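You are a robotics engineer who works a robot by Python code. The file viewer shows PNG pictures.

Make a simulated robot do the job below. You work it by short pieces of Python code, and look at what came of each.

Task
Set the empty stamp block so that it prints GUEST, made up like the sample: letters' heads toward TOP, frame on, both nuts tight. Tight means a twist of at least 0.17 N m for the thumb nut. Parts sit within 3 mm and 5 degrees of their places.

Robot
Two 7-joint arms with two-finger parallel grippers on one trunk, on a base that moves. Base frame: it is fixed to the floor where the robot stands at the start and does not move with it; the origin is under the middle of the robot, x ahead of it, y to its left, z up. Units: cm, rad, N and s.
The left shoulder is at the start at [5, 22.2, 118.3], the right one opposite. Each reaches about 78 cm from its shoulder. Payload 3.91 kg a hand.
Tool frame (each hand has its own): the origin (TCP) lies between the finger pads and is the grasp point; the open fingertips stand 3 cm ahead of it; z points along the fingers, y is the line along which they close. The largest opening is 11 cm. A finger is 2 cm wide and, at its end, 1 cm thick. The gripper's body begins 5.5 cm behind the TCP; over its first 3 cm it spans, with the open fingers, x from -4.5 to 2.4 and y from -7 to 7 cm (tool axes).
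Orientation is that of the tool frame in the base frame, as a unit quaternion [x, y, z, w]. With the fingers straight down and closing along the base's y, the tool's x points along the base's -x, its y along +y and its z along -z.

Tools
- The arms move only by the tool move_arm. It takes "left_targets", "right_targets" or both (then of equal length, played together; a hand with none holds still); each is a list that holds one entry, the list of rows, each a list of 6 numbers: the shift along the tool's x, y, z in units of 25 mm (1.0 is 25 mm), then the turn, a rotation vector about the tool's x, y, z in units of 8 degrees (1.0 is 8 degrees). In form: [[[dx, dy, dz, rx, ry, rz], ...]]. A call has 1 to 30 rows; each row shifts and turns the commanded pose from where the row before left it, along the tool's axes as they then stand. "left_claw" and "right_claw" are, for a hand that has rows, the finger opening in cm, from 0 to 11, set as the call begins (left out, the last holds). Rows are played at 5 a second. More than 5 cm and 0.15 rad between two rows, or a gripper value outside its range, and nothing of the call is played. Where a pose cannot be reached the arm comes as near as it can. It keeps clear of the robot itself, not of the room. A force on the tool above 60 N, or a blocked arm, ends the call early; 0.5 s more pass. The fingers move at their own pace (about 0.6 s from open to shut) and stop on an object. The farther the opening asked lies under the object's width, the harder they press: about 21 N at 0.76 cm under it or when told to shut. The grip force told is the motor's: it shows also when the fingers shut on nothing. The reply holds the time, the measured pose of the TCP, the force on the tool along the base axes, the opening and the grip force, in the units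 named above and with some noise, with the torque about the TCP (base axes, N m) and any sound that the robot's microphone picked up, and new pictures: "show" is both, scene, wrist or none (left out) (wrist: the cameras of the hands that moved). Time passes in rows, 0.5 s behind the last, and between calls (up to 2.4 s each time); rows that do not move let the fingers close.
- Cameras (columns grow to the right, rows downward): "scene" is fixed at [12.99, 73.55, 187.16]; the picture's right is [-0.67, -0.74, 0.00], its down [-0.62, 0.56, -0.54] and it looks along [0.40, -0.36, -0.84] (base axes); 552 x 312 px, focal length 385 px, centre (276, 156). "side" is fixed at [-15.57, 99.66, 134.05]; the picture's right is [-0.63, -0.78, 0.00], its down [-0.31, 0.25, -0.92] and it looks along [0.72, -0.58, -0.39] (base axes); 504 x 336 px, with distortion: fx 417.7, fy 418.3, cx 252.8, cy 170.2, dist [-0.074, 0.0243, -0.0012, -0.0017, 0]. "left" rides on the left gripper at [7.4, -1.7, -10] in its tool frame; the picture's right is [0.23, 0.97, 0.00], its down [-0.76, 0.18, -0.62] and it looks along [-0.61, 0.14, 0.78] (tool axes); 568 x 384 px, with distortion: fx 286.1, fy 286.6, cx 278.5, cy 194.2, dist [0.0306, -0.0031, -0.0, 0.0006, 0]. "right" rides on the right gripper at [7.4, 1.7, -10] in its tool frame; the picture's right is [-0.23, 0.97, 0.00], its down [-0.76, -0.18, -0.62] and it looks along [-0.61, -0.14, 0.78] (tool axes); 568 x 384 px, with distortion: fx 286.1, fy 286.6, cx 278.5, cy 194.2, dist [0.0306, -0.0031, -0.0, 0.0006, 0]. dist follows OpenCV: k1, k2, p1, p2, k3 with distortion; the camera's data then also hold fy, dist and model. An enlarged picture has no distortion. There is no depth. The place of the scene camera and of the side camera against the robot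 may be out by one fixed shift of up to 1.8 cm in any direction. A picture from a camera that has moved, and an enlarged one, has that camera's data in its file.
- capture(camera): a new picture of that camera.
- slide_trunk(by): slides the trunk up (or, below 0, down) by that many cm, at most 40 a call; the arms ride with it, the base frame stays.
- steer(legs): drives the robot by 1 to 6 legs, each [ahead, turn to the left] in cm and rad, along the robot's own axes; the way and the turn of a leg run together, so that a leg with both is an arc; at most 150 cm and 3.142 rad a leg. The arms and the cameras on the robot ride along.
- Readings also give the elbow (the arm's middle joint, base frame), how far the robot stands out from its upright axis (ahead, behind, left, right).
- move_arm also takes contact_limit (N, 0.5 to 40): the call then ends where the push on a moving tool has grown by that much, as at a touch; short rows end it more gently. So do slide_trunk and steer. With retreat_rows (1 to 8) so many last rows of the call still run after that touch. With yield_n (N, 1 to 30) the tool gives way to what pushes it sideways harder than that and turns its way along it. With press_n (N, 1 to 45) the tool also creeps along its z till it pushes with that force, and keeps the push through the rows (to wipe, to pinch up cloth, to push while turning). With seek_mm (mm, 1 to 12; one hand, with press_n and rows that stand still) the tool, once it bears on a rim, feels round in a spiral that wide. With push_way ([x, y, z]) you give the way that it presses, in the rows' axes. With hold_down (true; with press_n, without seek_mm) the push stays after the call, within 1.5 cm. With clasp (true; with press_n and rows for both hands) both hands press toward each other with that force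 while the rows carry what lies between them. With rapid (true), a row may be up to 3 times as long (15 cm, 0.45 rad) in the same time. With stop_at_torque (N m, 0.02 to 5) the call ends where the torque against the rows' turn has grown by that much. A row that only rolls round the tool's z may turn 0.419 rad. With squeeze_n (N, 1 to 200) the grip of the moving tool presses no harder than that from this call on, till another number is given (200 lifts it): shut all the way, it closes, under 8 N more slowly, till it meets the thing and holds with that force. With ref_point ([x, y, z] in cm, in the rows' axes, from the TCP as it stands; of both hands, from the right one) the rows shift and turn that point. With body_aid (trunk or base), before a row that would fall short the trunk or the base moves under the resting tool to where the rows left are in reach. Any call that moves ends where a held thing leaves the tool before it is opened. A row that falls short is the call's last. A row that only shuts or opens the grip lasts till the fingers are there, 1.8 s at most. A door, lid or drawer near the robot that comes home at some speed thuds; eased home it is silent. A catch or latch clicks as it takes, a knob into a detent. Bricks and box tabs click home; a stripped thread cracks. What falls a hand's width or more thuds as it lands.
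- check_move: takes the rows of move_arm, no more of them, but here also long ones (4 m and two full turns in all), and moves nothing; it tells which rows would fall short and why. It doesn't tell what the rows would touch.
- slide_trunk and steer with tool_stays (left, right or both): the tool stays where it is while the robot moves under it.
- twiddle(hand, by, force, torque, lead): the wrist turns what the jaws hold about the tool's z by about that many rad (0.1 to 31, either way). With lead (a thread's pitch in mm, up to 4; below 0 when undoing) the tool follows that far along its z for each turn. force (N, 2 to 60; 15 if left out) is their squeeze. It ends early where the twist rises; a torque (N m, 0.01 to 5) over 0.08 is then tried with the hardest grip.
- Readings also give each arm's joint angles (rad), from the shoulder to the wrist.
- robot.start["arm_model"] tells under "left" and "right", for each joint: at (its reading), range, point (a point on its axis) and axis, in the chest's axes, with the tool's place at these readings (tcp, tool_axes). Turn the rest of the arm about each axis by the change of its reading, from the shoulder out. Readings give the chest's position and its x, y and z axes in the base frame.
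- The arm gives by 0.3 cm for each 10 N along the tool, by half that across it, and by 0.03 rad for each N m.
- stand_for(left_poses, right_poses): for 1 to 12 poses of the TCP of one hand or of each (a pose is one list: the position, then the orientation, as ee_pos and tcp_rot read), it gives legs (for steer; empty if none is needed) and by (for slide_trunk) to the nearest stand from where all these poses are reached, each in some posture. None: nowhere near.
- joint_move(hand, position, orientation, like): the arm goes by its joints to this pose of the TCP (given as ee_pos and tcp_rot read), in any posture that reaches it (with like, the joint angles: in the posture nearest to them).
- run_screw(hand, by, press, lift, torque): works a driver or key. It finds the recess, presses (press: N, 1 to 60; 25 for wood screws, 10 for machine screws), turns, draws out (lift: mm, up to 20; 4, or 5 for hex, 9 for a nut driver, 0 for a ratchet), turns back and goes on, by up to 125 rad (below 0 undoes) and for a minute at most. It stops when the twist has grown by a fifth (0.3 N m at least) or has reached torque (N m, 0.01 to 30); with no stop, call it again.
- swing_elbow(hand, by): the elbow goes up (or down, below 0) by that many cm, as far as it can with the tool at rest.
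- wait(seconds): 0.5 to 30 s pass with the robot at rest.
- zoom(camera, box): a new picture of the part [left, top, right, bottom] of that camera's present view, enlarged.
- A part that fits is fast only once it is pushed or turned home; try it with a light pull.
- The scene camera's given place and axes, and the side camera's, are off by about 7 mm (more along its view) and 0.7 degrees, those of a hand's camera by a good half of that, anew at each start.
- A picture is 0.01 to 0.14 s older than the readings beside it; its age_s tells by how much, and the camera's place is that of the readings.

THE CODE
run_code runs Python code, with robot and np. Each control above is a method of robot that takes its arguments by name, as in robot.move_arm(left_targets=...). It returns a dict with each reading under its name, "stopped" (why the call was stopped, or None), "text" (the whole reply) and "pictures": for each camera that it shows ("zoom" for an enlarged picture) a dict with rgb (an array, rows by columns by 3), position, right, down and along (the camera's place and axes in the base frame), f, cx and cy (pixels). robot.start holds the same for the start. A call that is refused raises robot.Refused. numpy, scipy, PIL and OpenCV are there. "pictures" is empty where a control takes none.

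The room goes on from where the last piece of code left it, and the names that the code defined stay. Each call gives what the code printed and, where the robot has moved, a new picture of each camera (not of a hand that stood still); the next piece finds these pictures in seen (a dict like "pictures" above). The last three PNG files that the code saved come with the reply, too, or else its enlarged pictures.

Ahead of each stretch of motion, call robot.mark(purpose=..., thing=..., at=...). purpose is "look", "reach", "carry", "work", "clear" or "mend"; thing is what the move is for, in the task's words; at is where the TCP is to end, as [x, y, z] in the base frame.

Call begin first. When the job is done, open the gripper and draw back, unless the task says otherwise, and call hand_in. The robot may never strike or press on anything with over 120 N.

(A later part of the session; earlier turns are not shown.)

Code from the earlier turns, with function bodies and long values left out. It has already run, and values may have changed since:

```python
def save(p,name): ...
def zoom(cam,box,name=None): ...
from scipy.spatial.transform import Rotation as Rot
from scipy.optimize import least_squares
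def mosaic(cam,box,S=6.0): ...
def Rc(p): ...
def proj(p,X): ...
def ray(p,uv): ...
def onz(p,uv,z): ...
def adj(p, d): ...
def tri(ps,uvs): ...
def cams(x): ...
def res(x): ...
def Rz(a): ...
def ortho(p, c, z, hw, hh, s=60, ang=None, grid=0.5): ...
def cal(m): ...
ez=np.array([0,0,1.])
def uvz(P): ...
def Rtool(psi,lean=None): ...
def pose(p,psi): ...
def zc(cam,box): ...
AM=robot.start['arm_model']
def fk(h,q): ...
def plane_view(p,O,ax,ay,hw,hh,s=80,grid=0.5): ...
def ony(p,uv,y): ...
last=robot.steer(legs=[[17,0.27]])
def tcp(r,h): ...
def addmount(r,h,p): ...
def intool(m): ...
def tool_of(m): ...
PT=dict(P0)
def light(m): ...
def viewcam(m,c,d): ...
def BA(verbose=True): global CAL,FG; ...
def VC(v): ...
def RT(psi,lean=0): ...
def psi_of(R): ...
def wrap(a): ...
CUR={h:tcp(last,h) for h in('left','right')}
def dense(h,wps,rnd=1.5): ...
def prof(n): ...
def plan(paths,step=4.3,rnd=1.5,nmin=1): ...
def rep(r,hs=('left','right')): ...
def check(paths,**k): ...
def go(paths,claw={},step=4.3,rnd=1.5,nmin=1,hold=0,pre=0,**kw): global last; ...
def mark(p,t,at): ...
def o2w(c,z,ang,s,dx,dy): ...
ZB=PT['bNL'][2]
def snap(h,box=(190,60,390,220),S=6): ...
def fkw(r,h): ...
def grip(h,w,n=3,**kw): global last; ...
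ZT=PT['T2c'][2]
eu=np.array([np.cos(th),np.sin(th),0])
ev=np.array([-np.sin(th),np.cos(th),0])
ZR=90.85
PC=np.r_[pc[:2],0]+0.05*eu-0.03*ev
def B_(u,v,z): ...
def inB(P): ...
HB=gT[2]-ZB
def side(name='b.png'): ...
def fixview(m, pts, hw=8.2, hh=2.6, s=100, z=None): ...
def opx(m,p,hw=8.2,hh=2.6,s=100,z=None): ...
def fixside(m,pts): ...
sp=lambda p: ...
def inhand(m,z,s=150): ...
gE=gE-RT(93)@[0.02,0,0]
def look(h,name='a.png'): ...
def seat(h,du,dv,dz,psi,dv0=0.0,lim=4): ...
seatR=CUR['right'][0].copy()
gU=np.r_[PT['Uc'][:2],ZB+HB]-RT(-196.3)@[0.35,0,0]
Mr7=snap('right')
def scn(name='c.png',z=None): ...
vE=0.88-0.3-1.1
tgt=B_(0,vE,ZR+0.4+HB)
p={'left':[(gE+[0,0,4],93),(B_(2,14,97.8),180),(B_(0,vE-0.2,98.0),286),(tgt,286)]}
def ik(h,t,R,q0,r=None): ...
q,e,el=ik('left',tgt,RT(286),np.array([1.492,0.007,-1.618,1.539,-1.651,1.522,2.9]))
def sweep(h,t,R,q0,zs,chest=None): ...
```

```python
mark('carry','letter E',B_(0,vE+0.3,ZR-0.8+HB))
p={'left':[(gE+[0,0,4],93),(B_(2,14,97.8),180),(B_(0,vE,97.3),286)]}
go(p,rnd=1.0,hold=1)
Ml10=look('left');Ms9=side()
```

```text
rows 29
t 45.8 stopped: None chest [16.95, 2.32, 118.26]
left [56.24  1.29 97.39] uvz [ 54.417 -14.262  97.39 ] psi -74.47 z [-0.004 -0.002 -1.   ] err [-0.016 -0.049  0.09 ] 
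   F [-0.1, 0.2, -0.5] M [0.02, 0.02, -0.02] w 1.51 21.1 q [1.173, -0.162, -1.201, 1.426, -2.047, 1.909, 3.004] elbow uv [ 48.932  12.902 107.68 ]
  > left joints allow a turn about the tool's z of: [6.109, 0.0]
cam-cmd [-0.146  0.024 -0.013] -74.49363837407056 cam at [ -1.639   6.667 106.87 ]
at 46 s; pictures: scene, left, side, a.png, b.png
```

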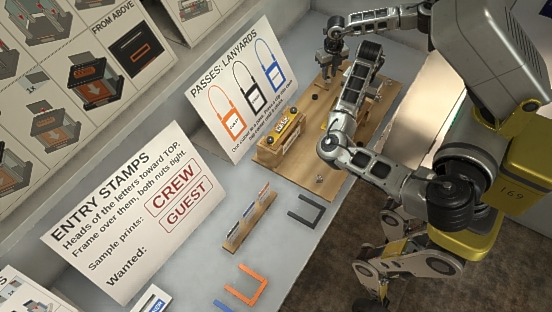

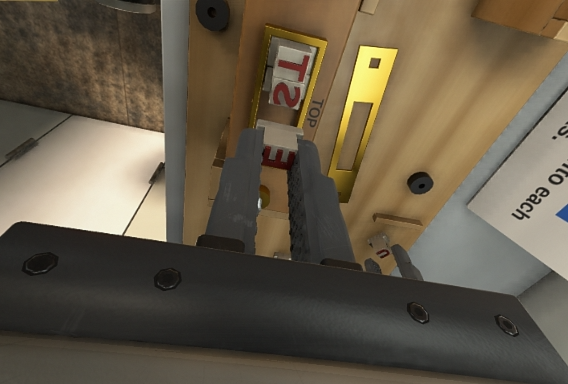

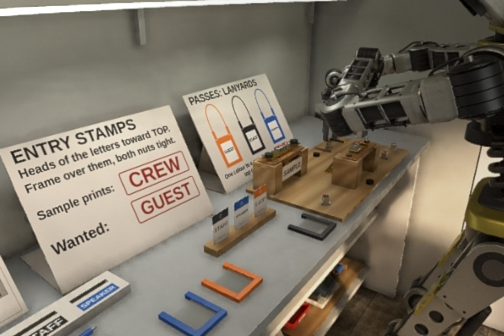

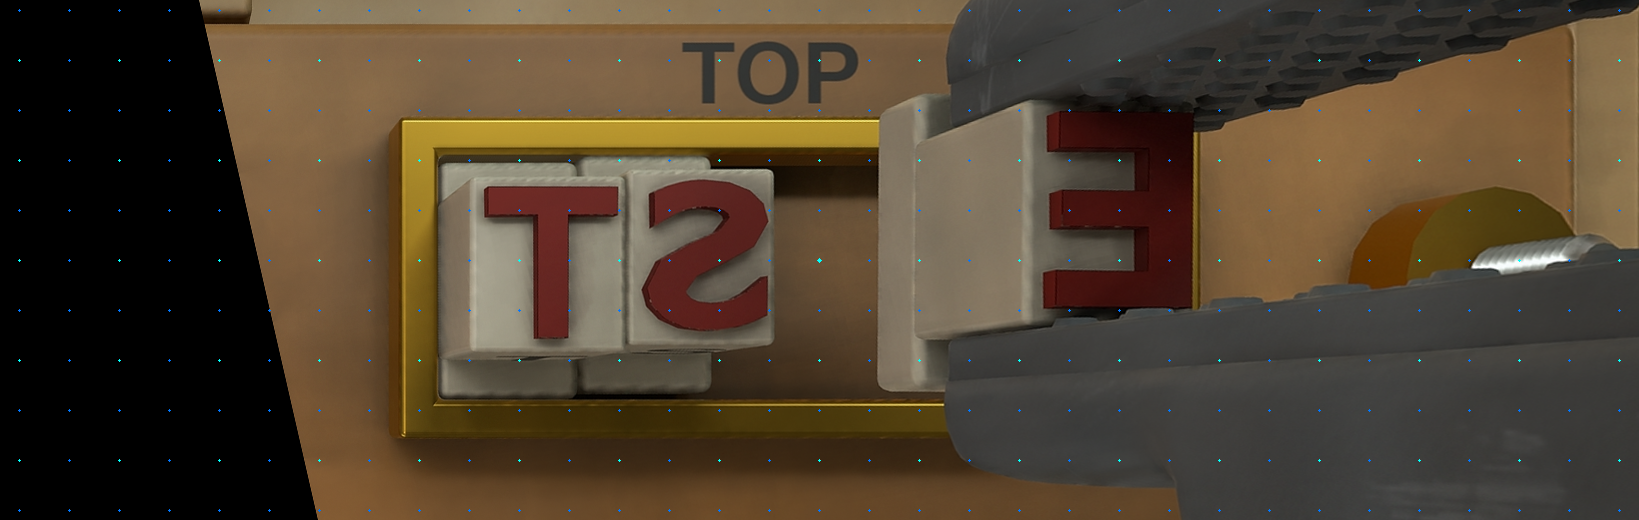

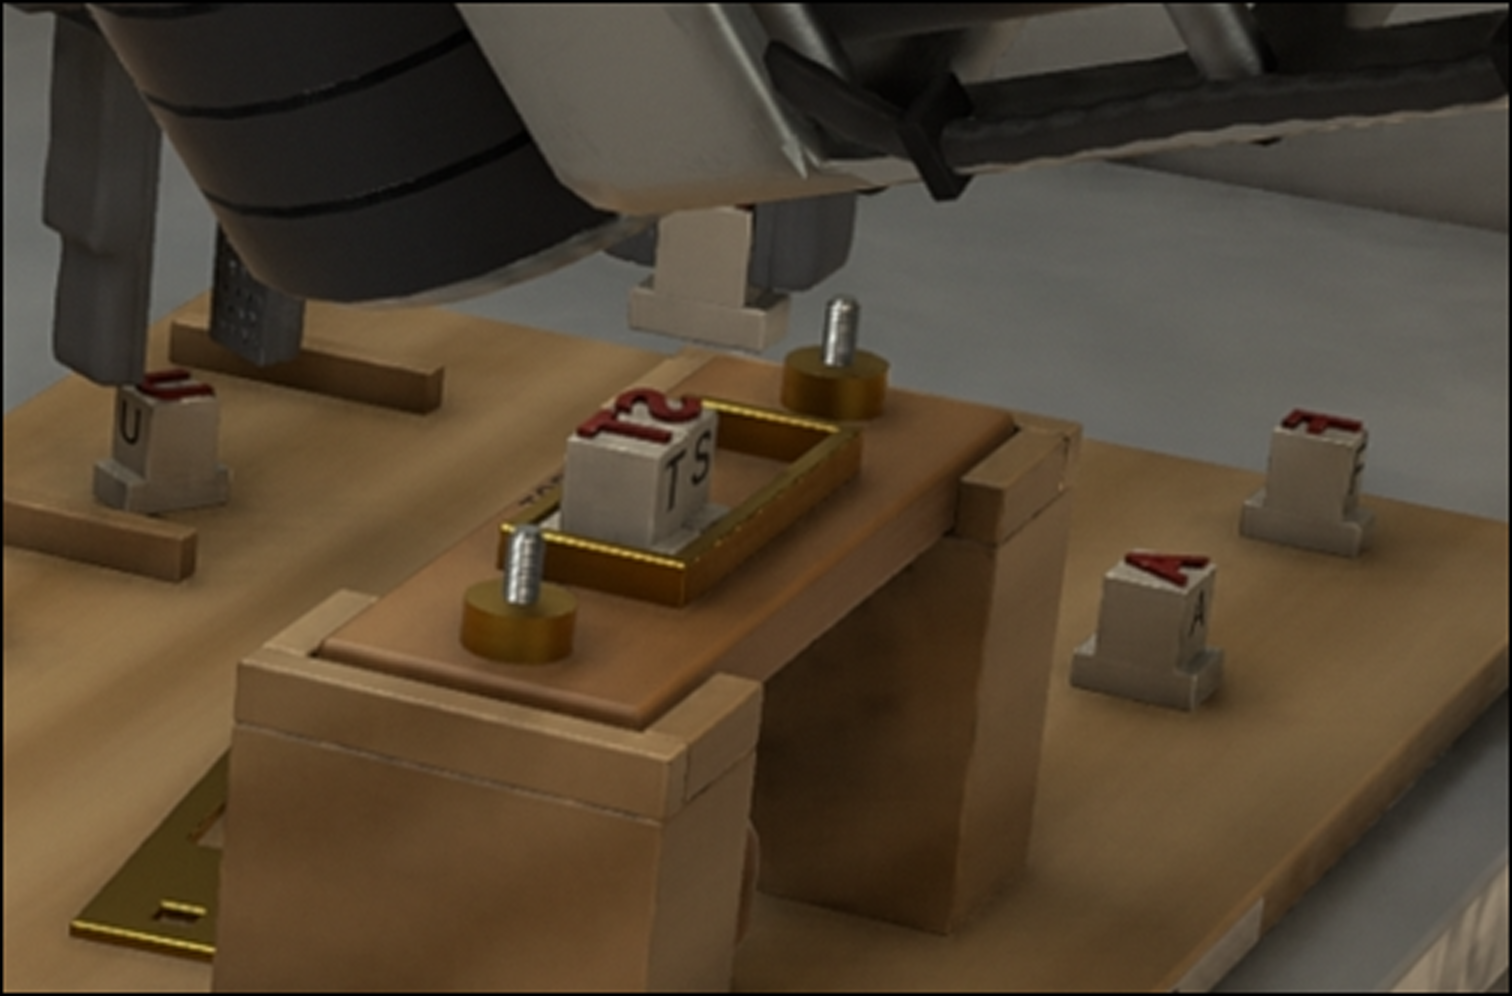

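```python
go({'left':[(CUR['left'][0]+0.22*ev-2.15*ez,286)]},step=1.0,hold=2,contact_limit=4)
Ml11=look('left')
```

```text
rows 5
t 47.2 stopped: None chest [16.95, 2.31, 118.26]
left [56.11  1.66 95.11] uvz [ 54.394 -13.87   95.11 ] psi -74.15 z [-0.001 -0.002 -1.   ] err [-0.085  0.11  -0.04 ] 
   F [0.0, -0.3, -0.6] M [-0.01, -0.02, 0.04] w 1.51 20.8 q [1.138, -0.143, -1.236, 1.428, -2.073, 1.868, 3.0] elbow uv [ 48.668  13.217 106.94 ]
  > left_mean force: [-0.27, 0.5, -0.02]
  > right_mean force: [0.02, -0.16, 0.41]
  > left joints allow a turn about the tool's z of: [6.109, 0.0]
cam-cmd [-0.093 -0.175 -0.109] -74.07680799342849 cam at [ -1.658   6.665 104.63 ]
at 47 s; pictures: scene, left, side, a.png
```

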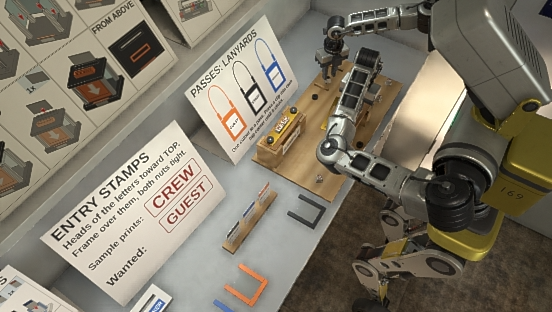

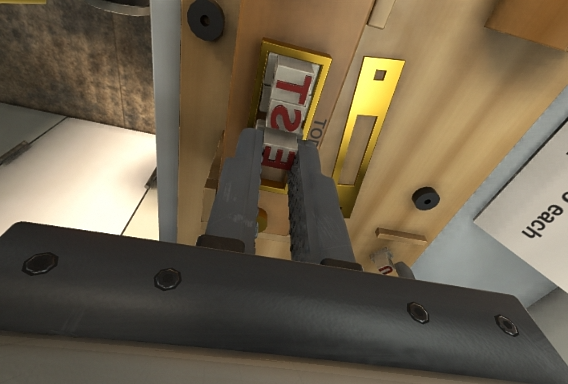

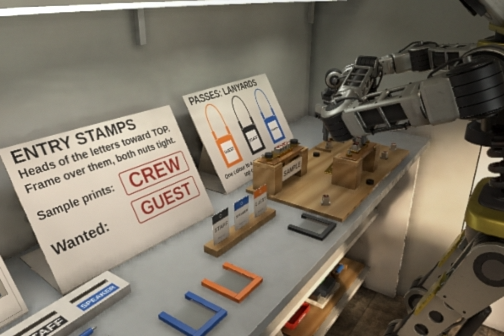

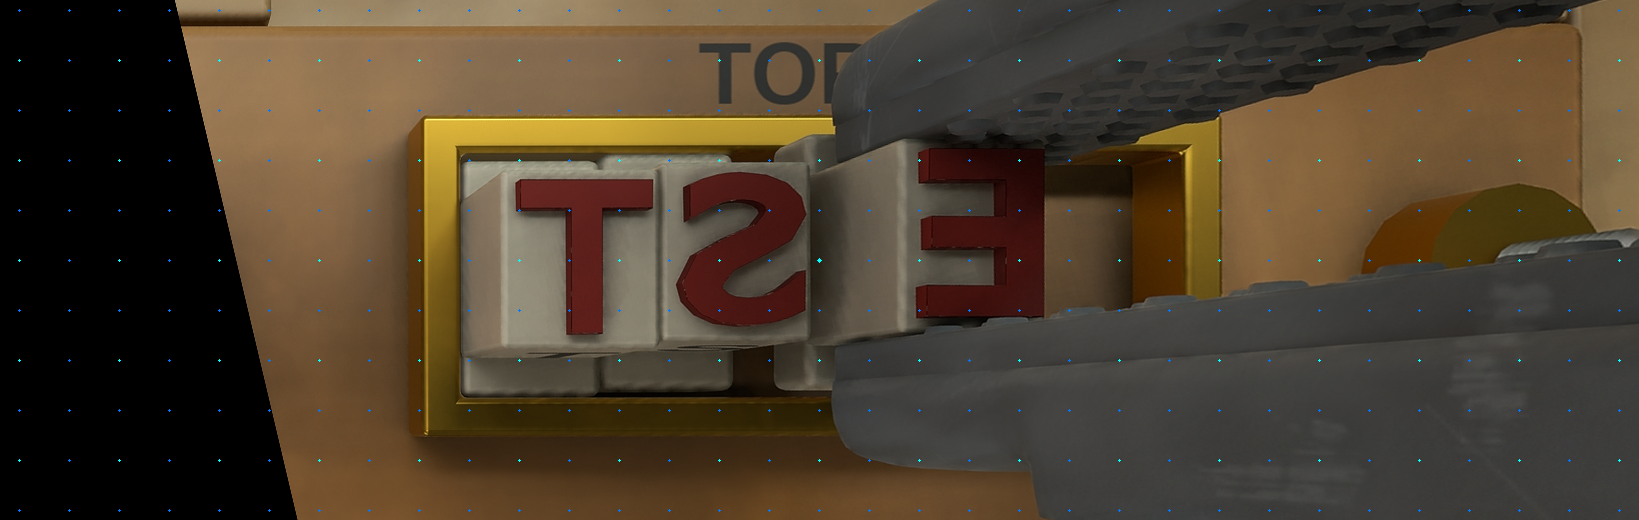

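```python
seat('left',0.0,0.30,1.12,286)
Ml12=look('left')
```

```text
rows 9
t 49.4 stopped: None chest [16.94, 2.31, 118.26]
left [56.23  1.82 94.01] uvz [ 54.553 -13.75   94.01 ] psi -74.06 z [-0.002 -0.003 -1.   ] err [ 0.118 -0.019 -0.02 ] 
   F [-0.7, -0.2, -0.7] M [-0.02, -0.01, 0.01] w 1.51 21.0 q [1.122, -0.129, -1.248, 1.429, -2.082, 1.848, 2.993] elbow uv [ 48.493  13.767 106.29 ]
  > left_mean force: [-0.44, -0.3, 0.67]
  > right_mean force: [0.22, 0.1, -0.09]
  > left joints allow a turn about the tool's z of: [6.109, 0.0]
cam-cmd [-0.098 -0.061  0.017] -73.92425388897723 cam at [ -1.673   7.085 103.63 ]
at 49 s; pictures: scene, left, side, a.png
```

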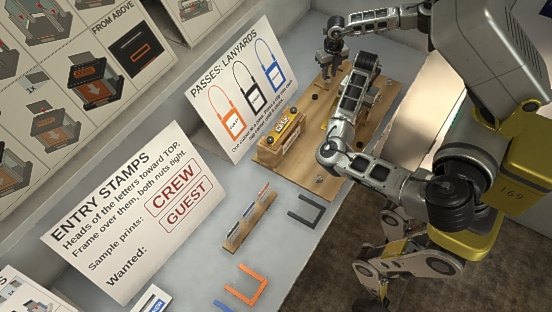

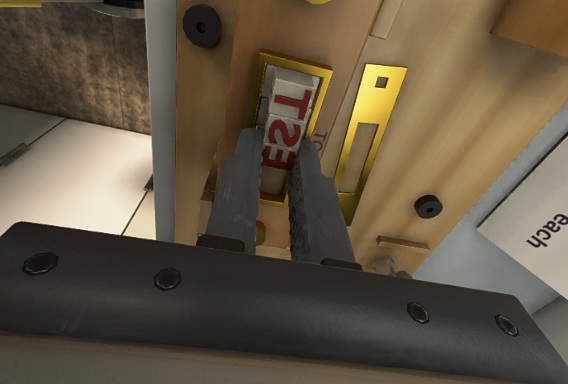

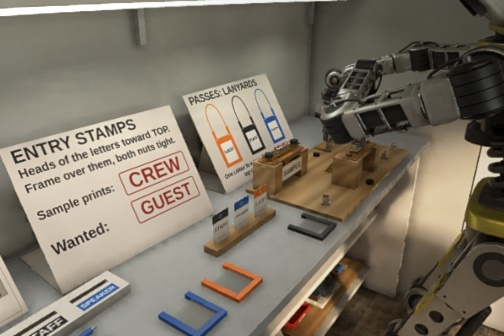

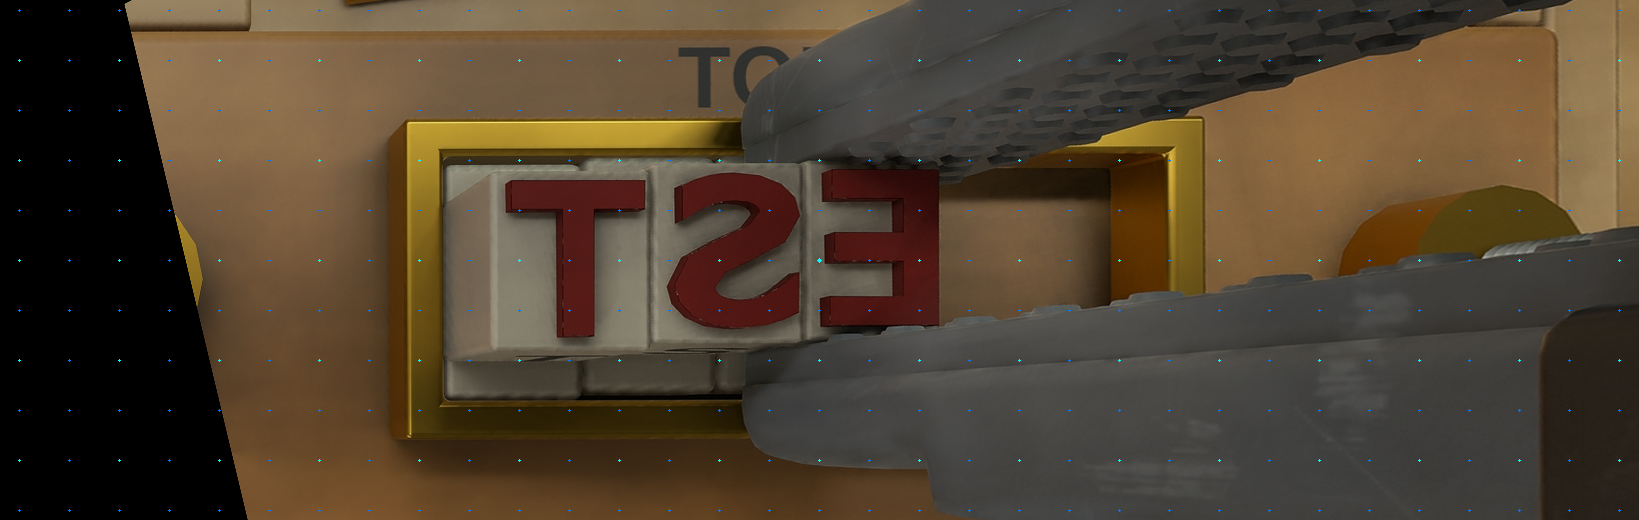

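```python
seatL=CUR['left'][0].copy()
gG=np.r_[PT['Gc'][:2],ZB+HB]-RT(140.8)@[0.32,0,0]
p={'left':[(seatL+[0,0,3.8],286),(B_(0,16,97.5),175),(gG+[0,0,6],140.8),(gG+[0,0,2.2],140.8)]}
check(p,rnd=1.0)
mark('clear','letter E',seatL+[0,0,3.6])
grip('left',2.6,n=2)
mark('reach','letter G',gG)
go(p,rnd=1.0)
assert not last['stopped']
Ml13=snap('left');print(tool_of(Ml13)[0]-CUR['left'][0],psi_of(tool_of(Ml13)[1]))
Mr7=snap('right');print(tool_of(Mr7)[0]-CUR['right'][0],psi_of(tool_of(Mr7)[1]))
save(np.hstack([ortho(cal(Ml13),PT['Gc'],ZT,2,2,s=100,ang=np.radians(-129.2)),ortho(cal(Mr7),PT['Uc'],ZT,2,2,s=100,ang=np.radians(-108.8))]),'a.png');Ms8=side();scn();
```

```text
{'left': 22} every row is in reach
t 50.2 stopped: None chest [16.95, 2.31, 118.26]
left [56.23  1.82 94.01] uvz [ 54.553 -13.75   94.01 ] psi -74.06 z [-0.001 -0.002 -1.   ] err [ 0.118 -0.019 -0.02 ] 
   F [-0.4, -0.1, 0.4] M [0.01, 0.02, -0.04] w 2.62 0.1 q [1.122, -0.129, -1.25, 1.429, -2.084, 1.848, 2.993] elbow uv [ 48.493  13.767 106.29 ]
  > left_mean force: [-0.13, -0.07, 0.19]
  > right_mean force: [-0.04, -0.03, -0.06]
  > left joints allow a turn about the tool's z of: [6.109, 0.0]
rows 22
t 54.9 stopped: None chest [16.95, 2.32, 118.3]
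left [49.15 23.02 87.71] uvz [53.591  8.581 87.71 ] psi 140.85 z [-0.001 -0.002 -1.   ] err [-0.078  0.023  0.151] 
   F [-0.5, 0.1, 0.1] M [-0.03, -0.03, -0.01] w 2.62 0.1 q [1.241, 0.661, -1.595, 1.983, -1.901, 1.47, 0.387] elbow uv [ 45.549  36.187 110.17 ]
  > left joints allow a turn about the tool's z of: [3.491, -2.967]
[-0.057 -0.026 -0.043] 140.77031556616112
[-0.032  0.085 -0.18 ] 163.94757110826072
at 55 s; pictures: scene, left, side, a.png, b.png, c.png
```

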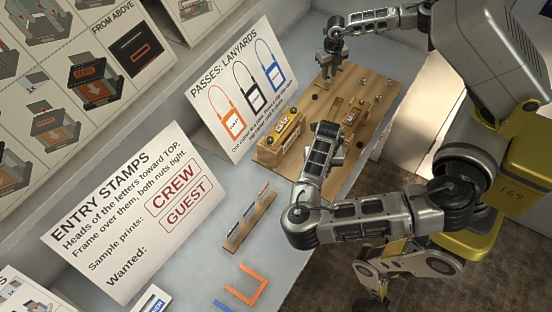

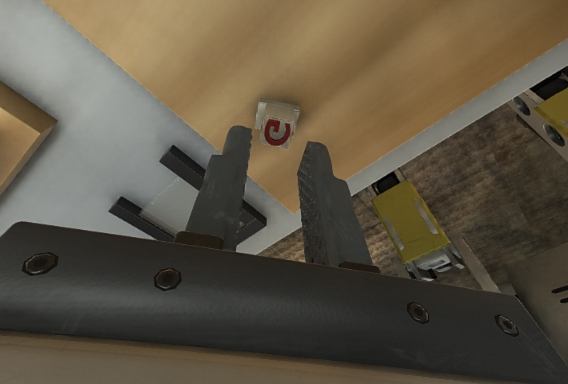

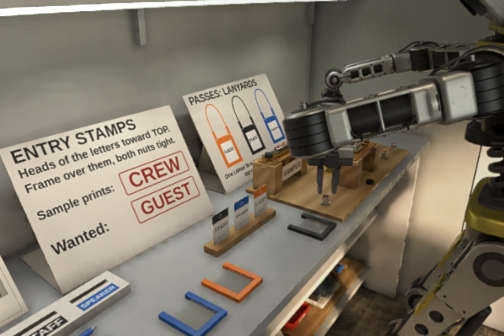

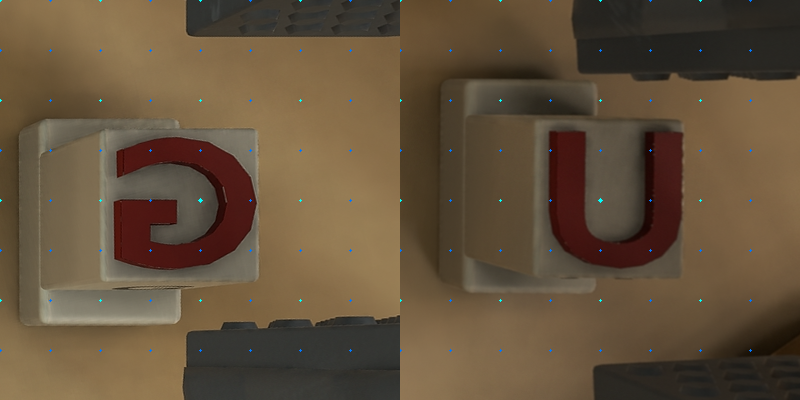

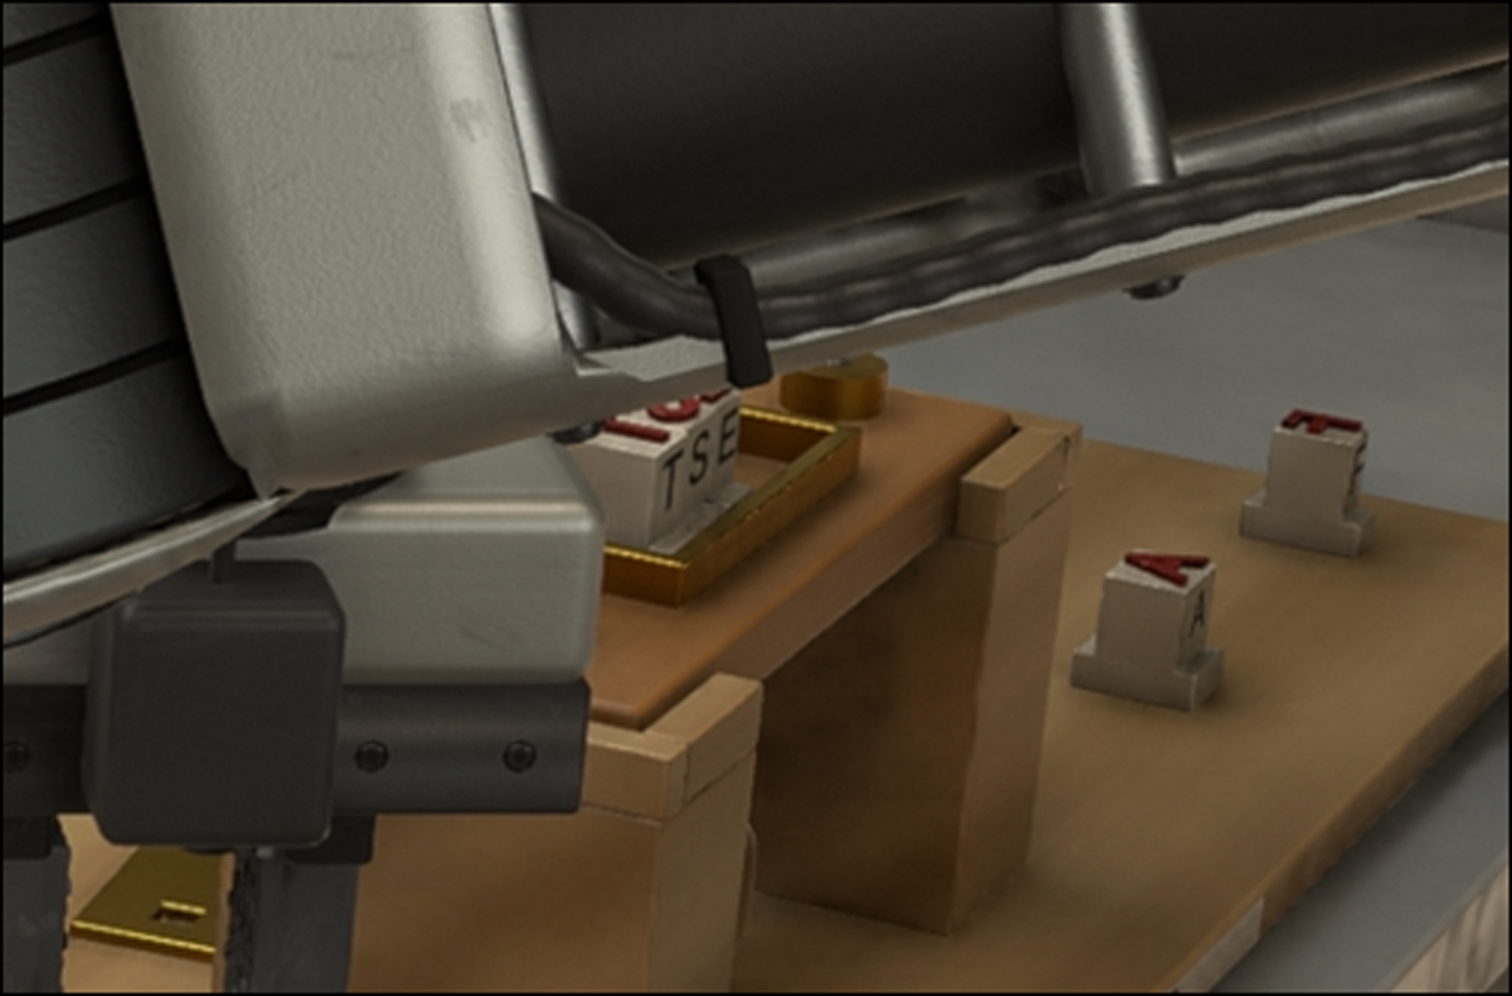

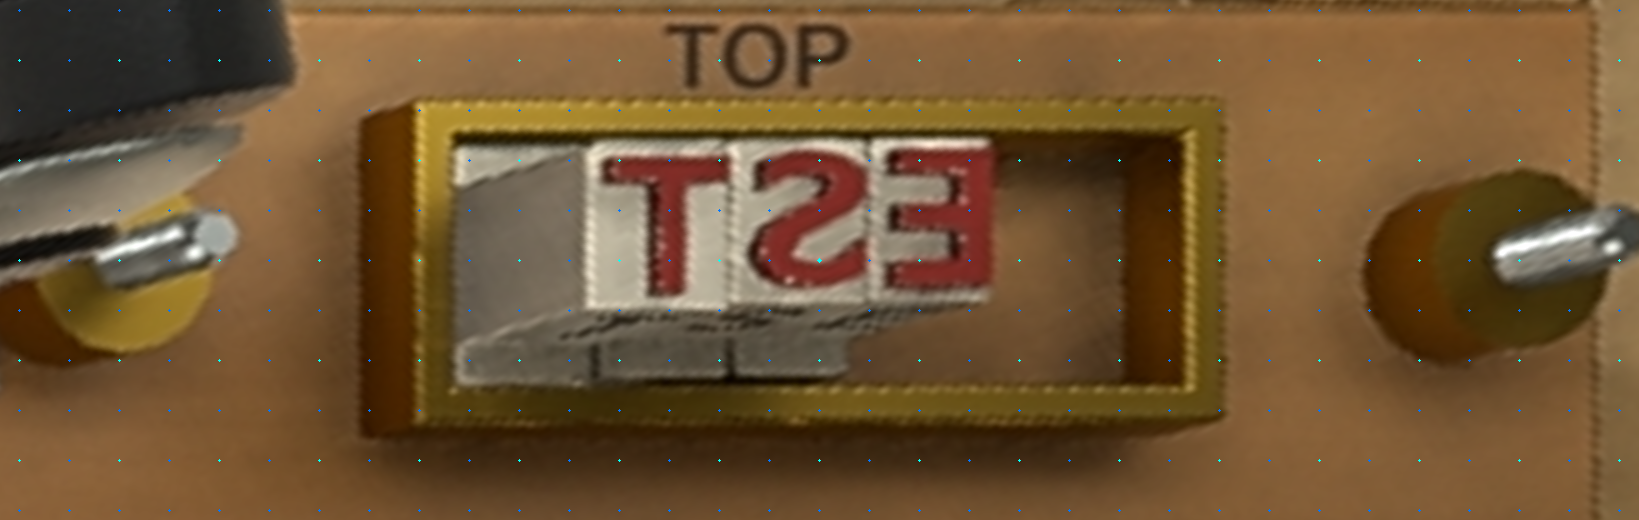

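```python
gU=np.r_[PT['Uc'][:2],ZB+HB+0.12]-RT(-199)@[0.40,0,0]-[0,0.07,0]
mark('reach','letter U',gU)
go({'right':[(gU+[0,0,1.3],-199),(gU,-199)]},step=1.0,rnd=0.3,contact_limit=6)
assert not last['stopped']
grip('right',0,n=4)
Mr8=snap('right');print(tool_of(Mr8)[0]-CUR['right'][0])
save(np.hstack([inhand(Mr8,ZB),inhand(Mr8,ZB+1.15),inhand(Mr8,ZT)]),'c.png')
assert 1.35<last['right_width']<1.65
vU=-0.28-0.35-1.14
tgt=B_(0,vU,ZR+0.35+HB)
p={'right':[(gU+[0,0,4],-199),(B_(9,-10,97.5),-125),(B_(0,vU-0.4,97.8),-74),(tgt,-74)]}
check(p,rnd=1.0)
mark('carry','letter U',B_(0,vU+0.35,ZR-0.8+HB))
go(p,hold=2,rnd=1.0)
Mr9=look('right')
```

```text
rows 5
t 56.4 stopped: None chest [16.95, 2.31, 118.3]
right [ 77.45 -10.4   85.34] uvz [ 71.583 -31.345  85.34 ] psi 160.89 z [-0.002  0.002 -1.   ] err [ 0.046  0.024 -0.139] 
   F [-0.5, -0.9, 0.3] M [-0.01, 0.0, -0.01] w 2.62 0.0 q [1.393, 0.641, -1.756, 1.08, -1.56, 1.248, 1.051] elbow uv [ 45.996 -41.381 113.52 ]
  > right joints allow a turn about the tool's z of: [1.92, -4.014]
t 57.5 stopped: None chest [16.95, 2.31, 118.3]
right [ 77.44 -10.39  85.33] uvz [ 71.576 -31.333  85.33 ] psi 160.89 z [-0.002  0.002 -1.   ] err [ 0.036  0.034 -0.149] 
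   F [0.5, 0.0, -0.3] M [0.01, -0.02, 0.02] w 1.48 21.0 q [1.393, 0.641, -1.756, 1.08, -1.56, 1.248, 1.051] elbow uv [ 45.996 -41.381 113.52 ]
  > left_mean force: [0.15, -0.1, -0.07]
  > right_mean force: [0.07, 0.11, -0.15]
  > right joints allow a turn about the tool's z of: [1.92, -4.014]
[ 0.071 -0.025 -0.036]
{'right': 20} every row is in reach
rows 22
t 62.0 stopped: None chest [16.9, 2.25, 118.27]
right [56.56  0.01 95.01] uvz [ 54.372 -15.58   95.01 ] psi -74.15 z [-0.004  0.005 -1.   ] err [-0.04  -0.127 -0.238] 
   F [0.0, -0.1, 0.0] M [0.02, -0.04, -0.02] w 1.48 21.0 q [1.593, 0.7, -1.744, 2.033, -1.625, 1.417, -0.244] elbow uv [ 45.593 -42.566 118.32 ]
  > left_mean force: [0.21, 0.15, -0.14]
  > right_mean force: [-0.17, 0.1, 0.18]
  > right joints allow a turn about the tool's z of: [3.142, -2.618]
cam-cmd [-0.031 -0.101 -0.106] -74.0979670804761 cam at [  1.567   5.733 105.372]
at 62 s; pictures: scene, right, side, c.png, a.png
```

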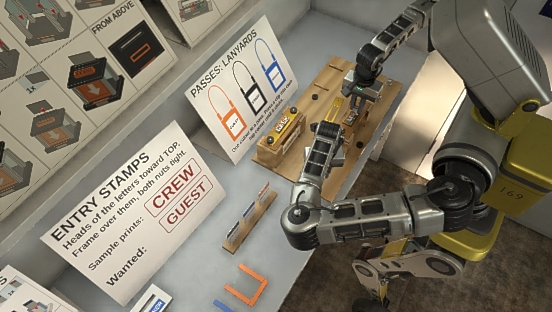

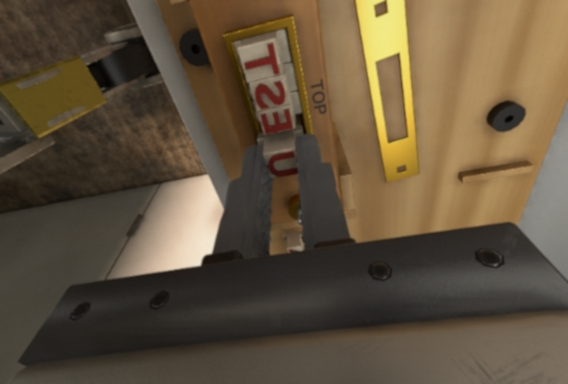

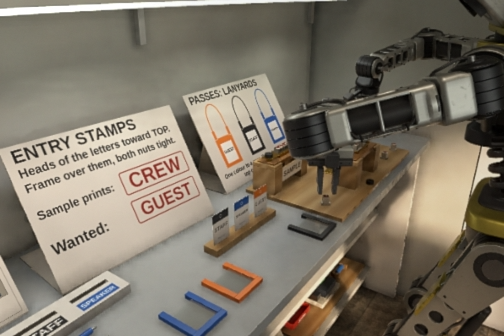

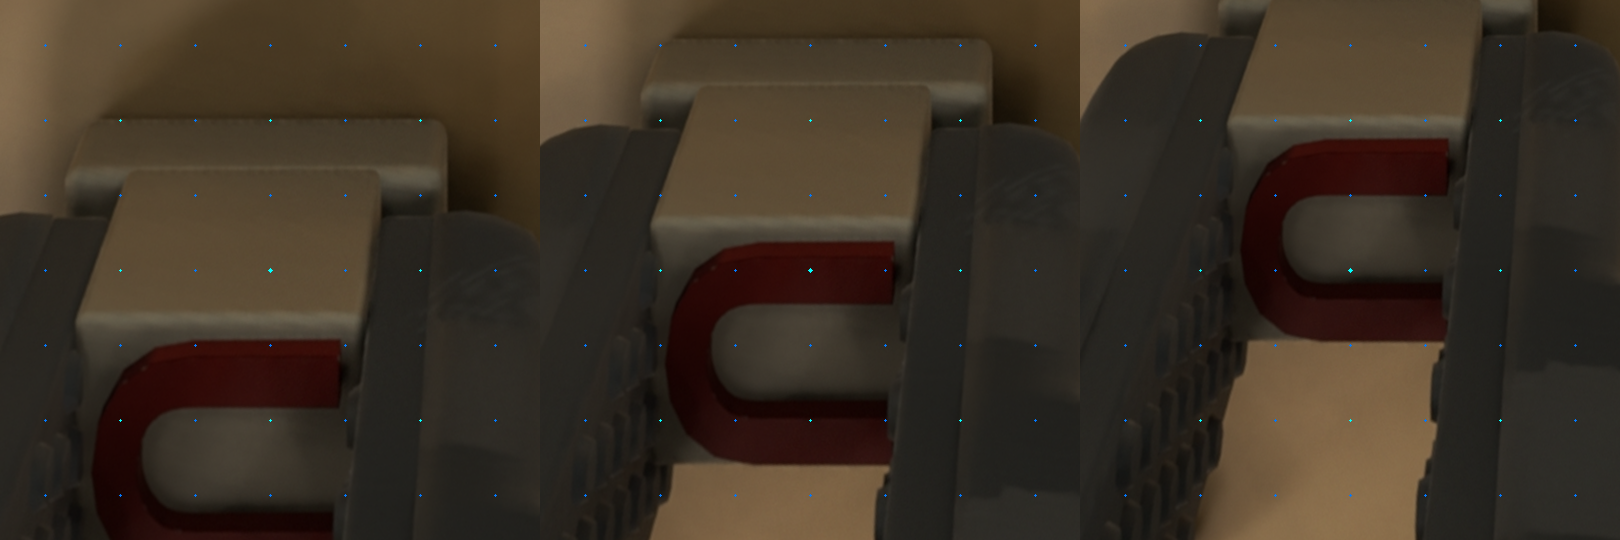

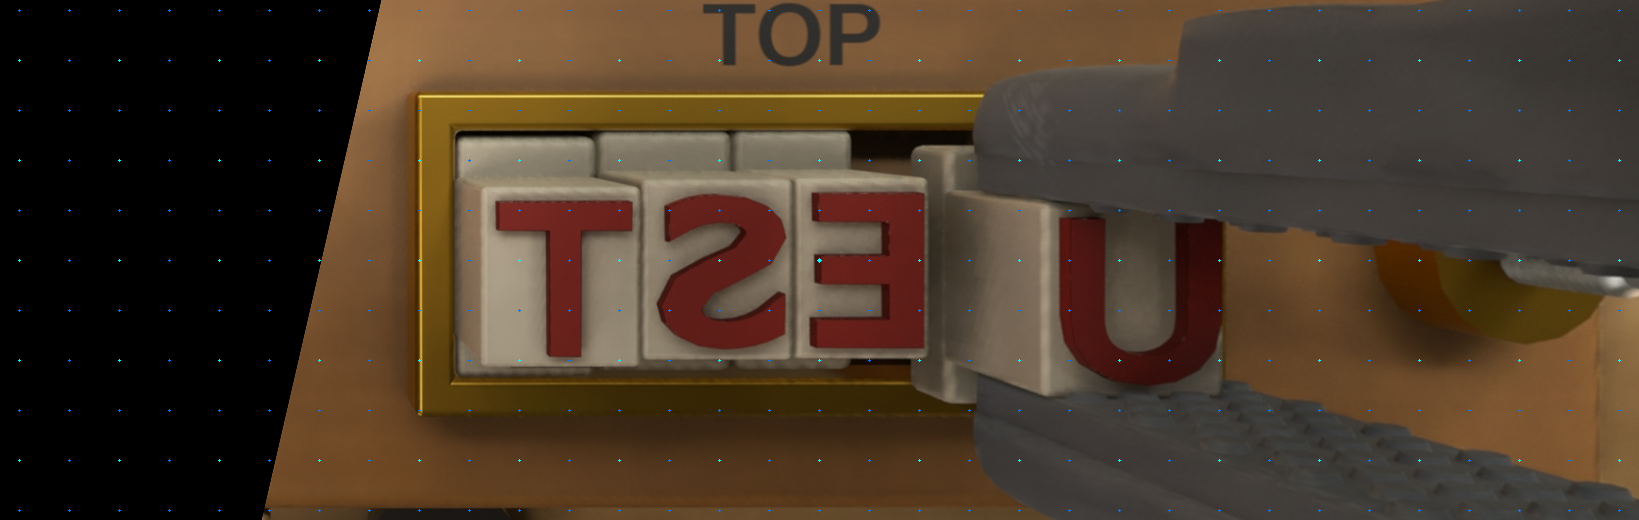

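```python
seat('right',0.05,0.46,1.18,-74,dv0=0.12)
Mr10=look('right')
```

```text
rows 9
t 63.9 stopped: stopped in row 7 (right hand): the force on the tool changed by as much as was asked; the commanded pose now lies on the row's line, as far along as the tool got chest [16.91, 2.25, 118.27]
right [56.52  0.59 94.17] uvz [ 54.493 -15.012  94.17 ] psi -74.15 z [-0.004  0.005 -1.   ] err [0. 0. 0.] 
   F [-0.9, -0.8, -0.5] M [-0.01, 0.0, 0.02] w 1.48 20.8 q [1.574, 0.686, -1.754, 2.019, -1.646, 1.403, -0.241] elbow uv [ 45.604 -42.455 118.15 ]
  > right joints allow a turn about the tool's z of: [3.142, -2.618]
  > stopped in row 7 (right hand): the force on the tool changed by as much as was asked; the commanded pose now lies on the row's line, as far along as the tool got
cam-cmd [ 0.006 -0.241  0.065] -74.20341515820554 cam at [  1.675   6.035 104.472]
at 64 s; pictures: scene, right, side, a.png
```

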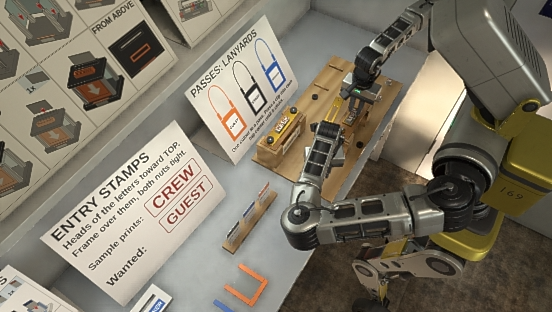

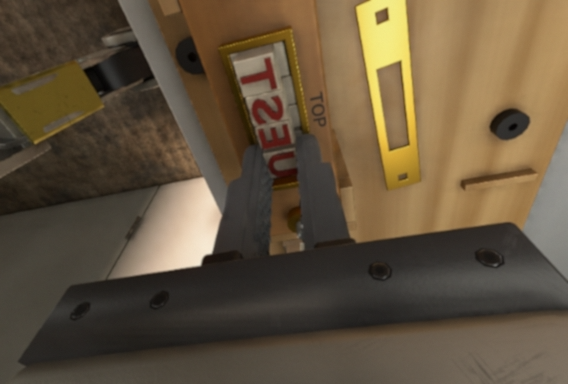

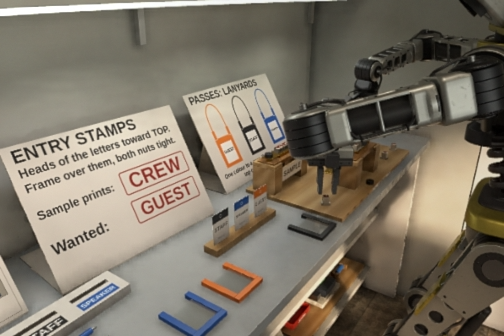

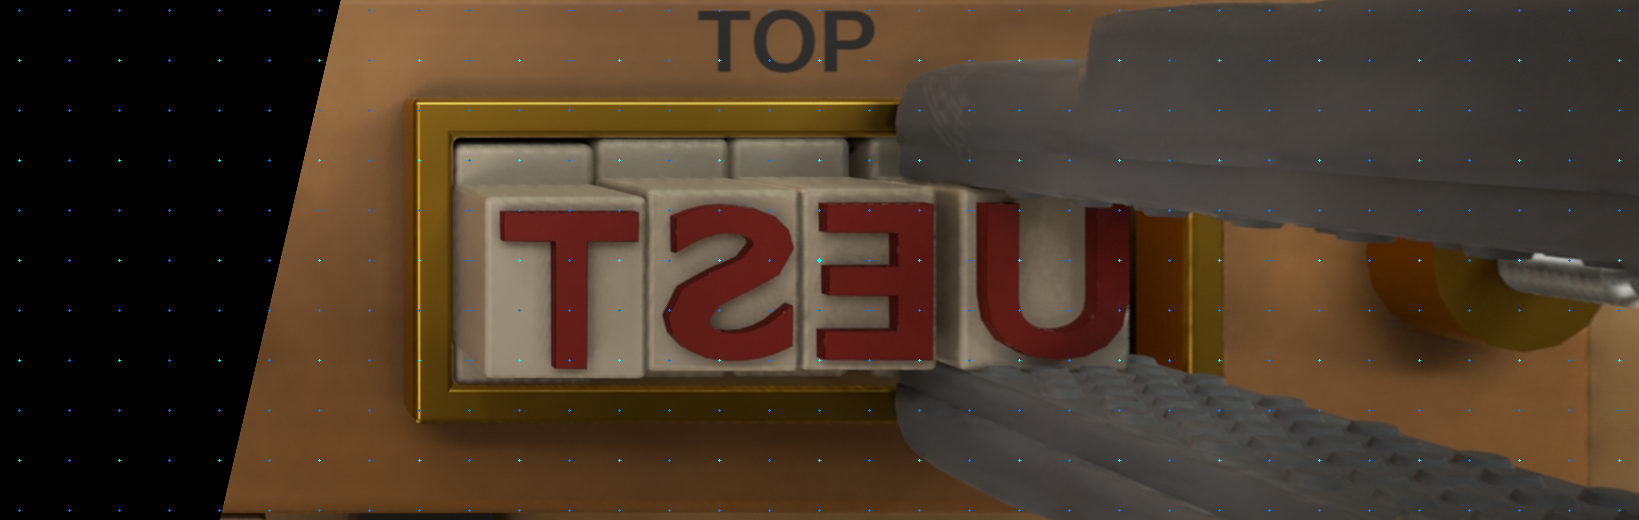

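```python
CUR['right']=((tcp(last,'right')[0]+tool_of(Mr10)[0])/2,RT(-74))
go({'right':[(CUR['right'][0]-0.03*eu+0.18*ev-0.06*ez,-74)]},step=0.12,hold=2,contact_limit=5)
Mr11=look('right')
```

```text
rows 4
t 64.8 stopped: None chest [16.92, 2.24, 118.27]
right [56.41  0.57 94.19] uvz [ 54.382 -15.001  94.19 ] psi -74.15 z [-0.001  0.006 -1.   ] err [-0.068 -0.07   0.048] 
   F [0.5, -0.3, -0.9] M [0.02, -0.04, 0.03] w 1.48 20.6 q [1.574, 0.682, -1.752, 2.021, -1.648, 1.403, -0.234] elbow uv [ 46.024 -42.19  118.06 ]
  > left_mean force: [-0.15, 0.4, -0.22]
  > right_mean force: [1.15, 0.24, 0.32]
  > right joints allow a turn about the tool's z of: [3.142, -2.618]
cam-cmd [ 0.009 -0.122  0.145] -74.1671016202768 cam at [  1.619   6.239 104.511]
at 65 s; pictures: scene, side, a.png
```

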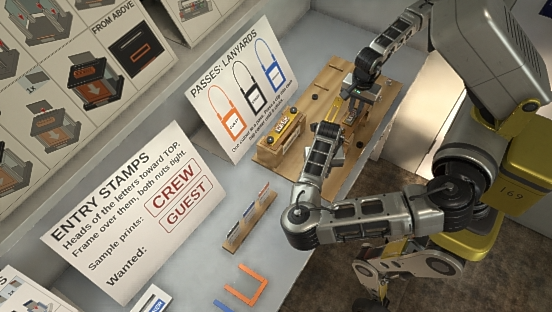

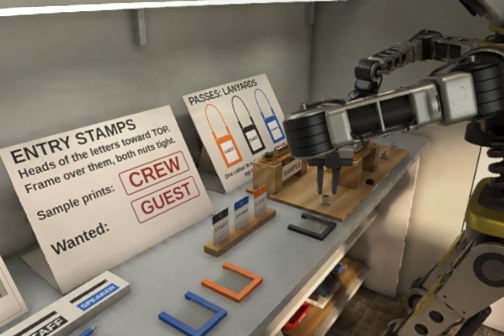

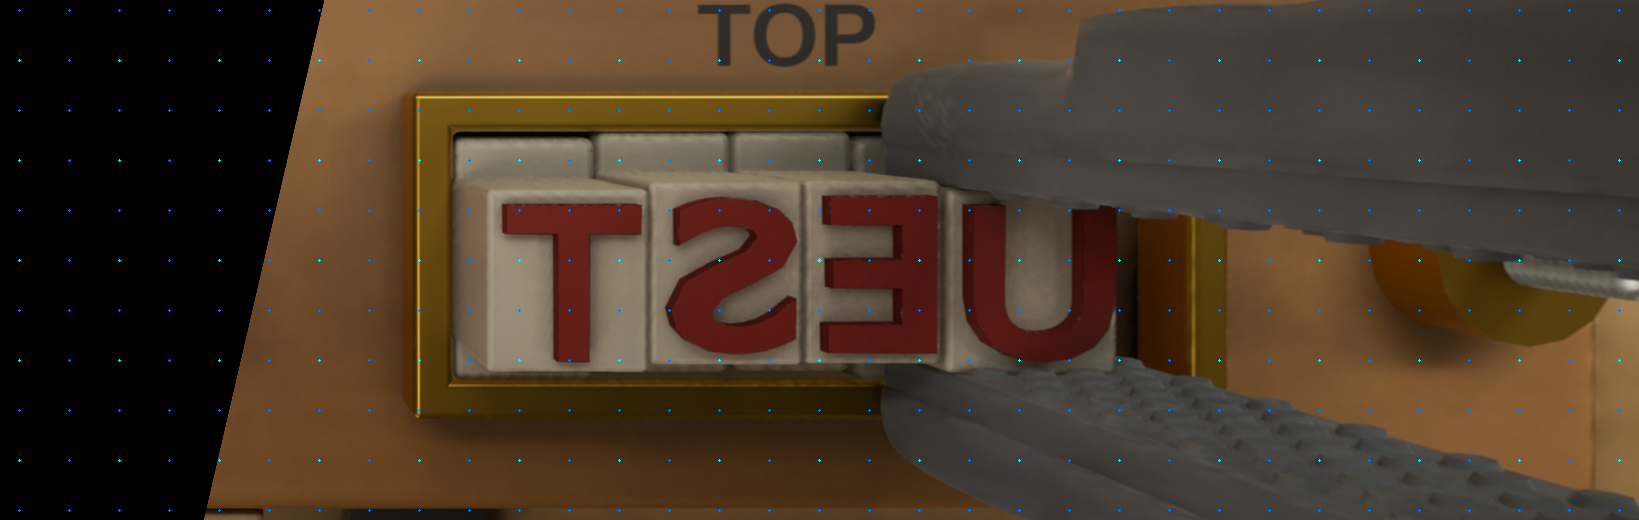

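```python
seatR=CUR['right'][0].copy()
mark('clear','letter U',B_(8.5,-18,98))
grip('right',2.6,n=2)
go({'right':[(seatR+[0,0,3.6],-74),(B_(8.5,-18,98),-66.5)]},rnd=1.0,step=3.5)
Ml13=snap('left');print(tool_of(Ml13)[0]-CUR['left'][0],psi_of(tool_of(Ml13)[1]))
save(ortho(cal(Ml13),PT['Gc'],ZT,2,2,s=100,ang=np.radians(-129.2)),'a.png');scn();
```

```text
t 65.6 stopped: None chest [16.91, 2.24, 118.27]
right [56.4   0.57 94.19] uvz [ 54.372 -14.998  94.19 ] psi -74.15 z [-0.004  0.005 -1.   ] err [-0.078 -0.07   0.048] 
   F [-0.3, 0.4, 0.6] M [-0.01, -0.01, -0.02] w 2.6 0.1 q [1.574, 0.681, -1.752, 2.021, -1.648, 1.403, -0.234] elbow uv [ 46.024 -42.19  118.06 ]
  > left_mean force: [-0.23, 0.05, -0.09]
  > right_mean force: [0.22, 0.07, 0.09]
  > right joints allow a turn about the tool's z of: [3.142, -2.618]
rows 9
t 67.8 stopped: None chest [16.9, 2.23, 118.29]
right [ 69.11 -13.38  97.89] uvz [ 62.745 -31.911  97.89 ] psi -66.74 z [ 0.001 -0.003 -1.   ] err [-0.135 -0.259 -0.11 ] 
   F [0.0, 0.1, 0.3] M [-0.01, -0.02, 0.01] w 2.6 0.1 q [1.642, 0.984, -1.71, 1.691, -1.541, 1.491, -1.005] elbow uv [ 39.614 -48.508 119.13 ]
  > right joints allow a turn about the tool's z of: [4.014, -1.92]
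[-0.056 -0.083 -0.013] 140.832840605515
at 68 s; pictures: scene, right, side, a.png, c.png
```

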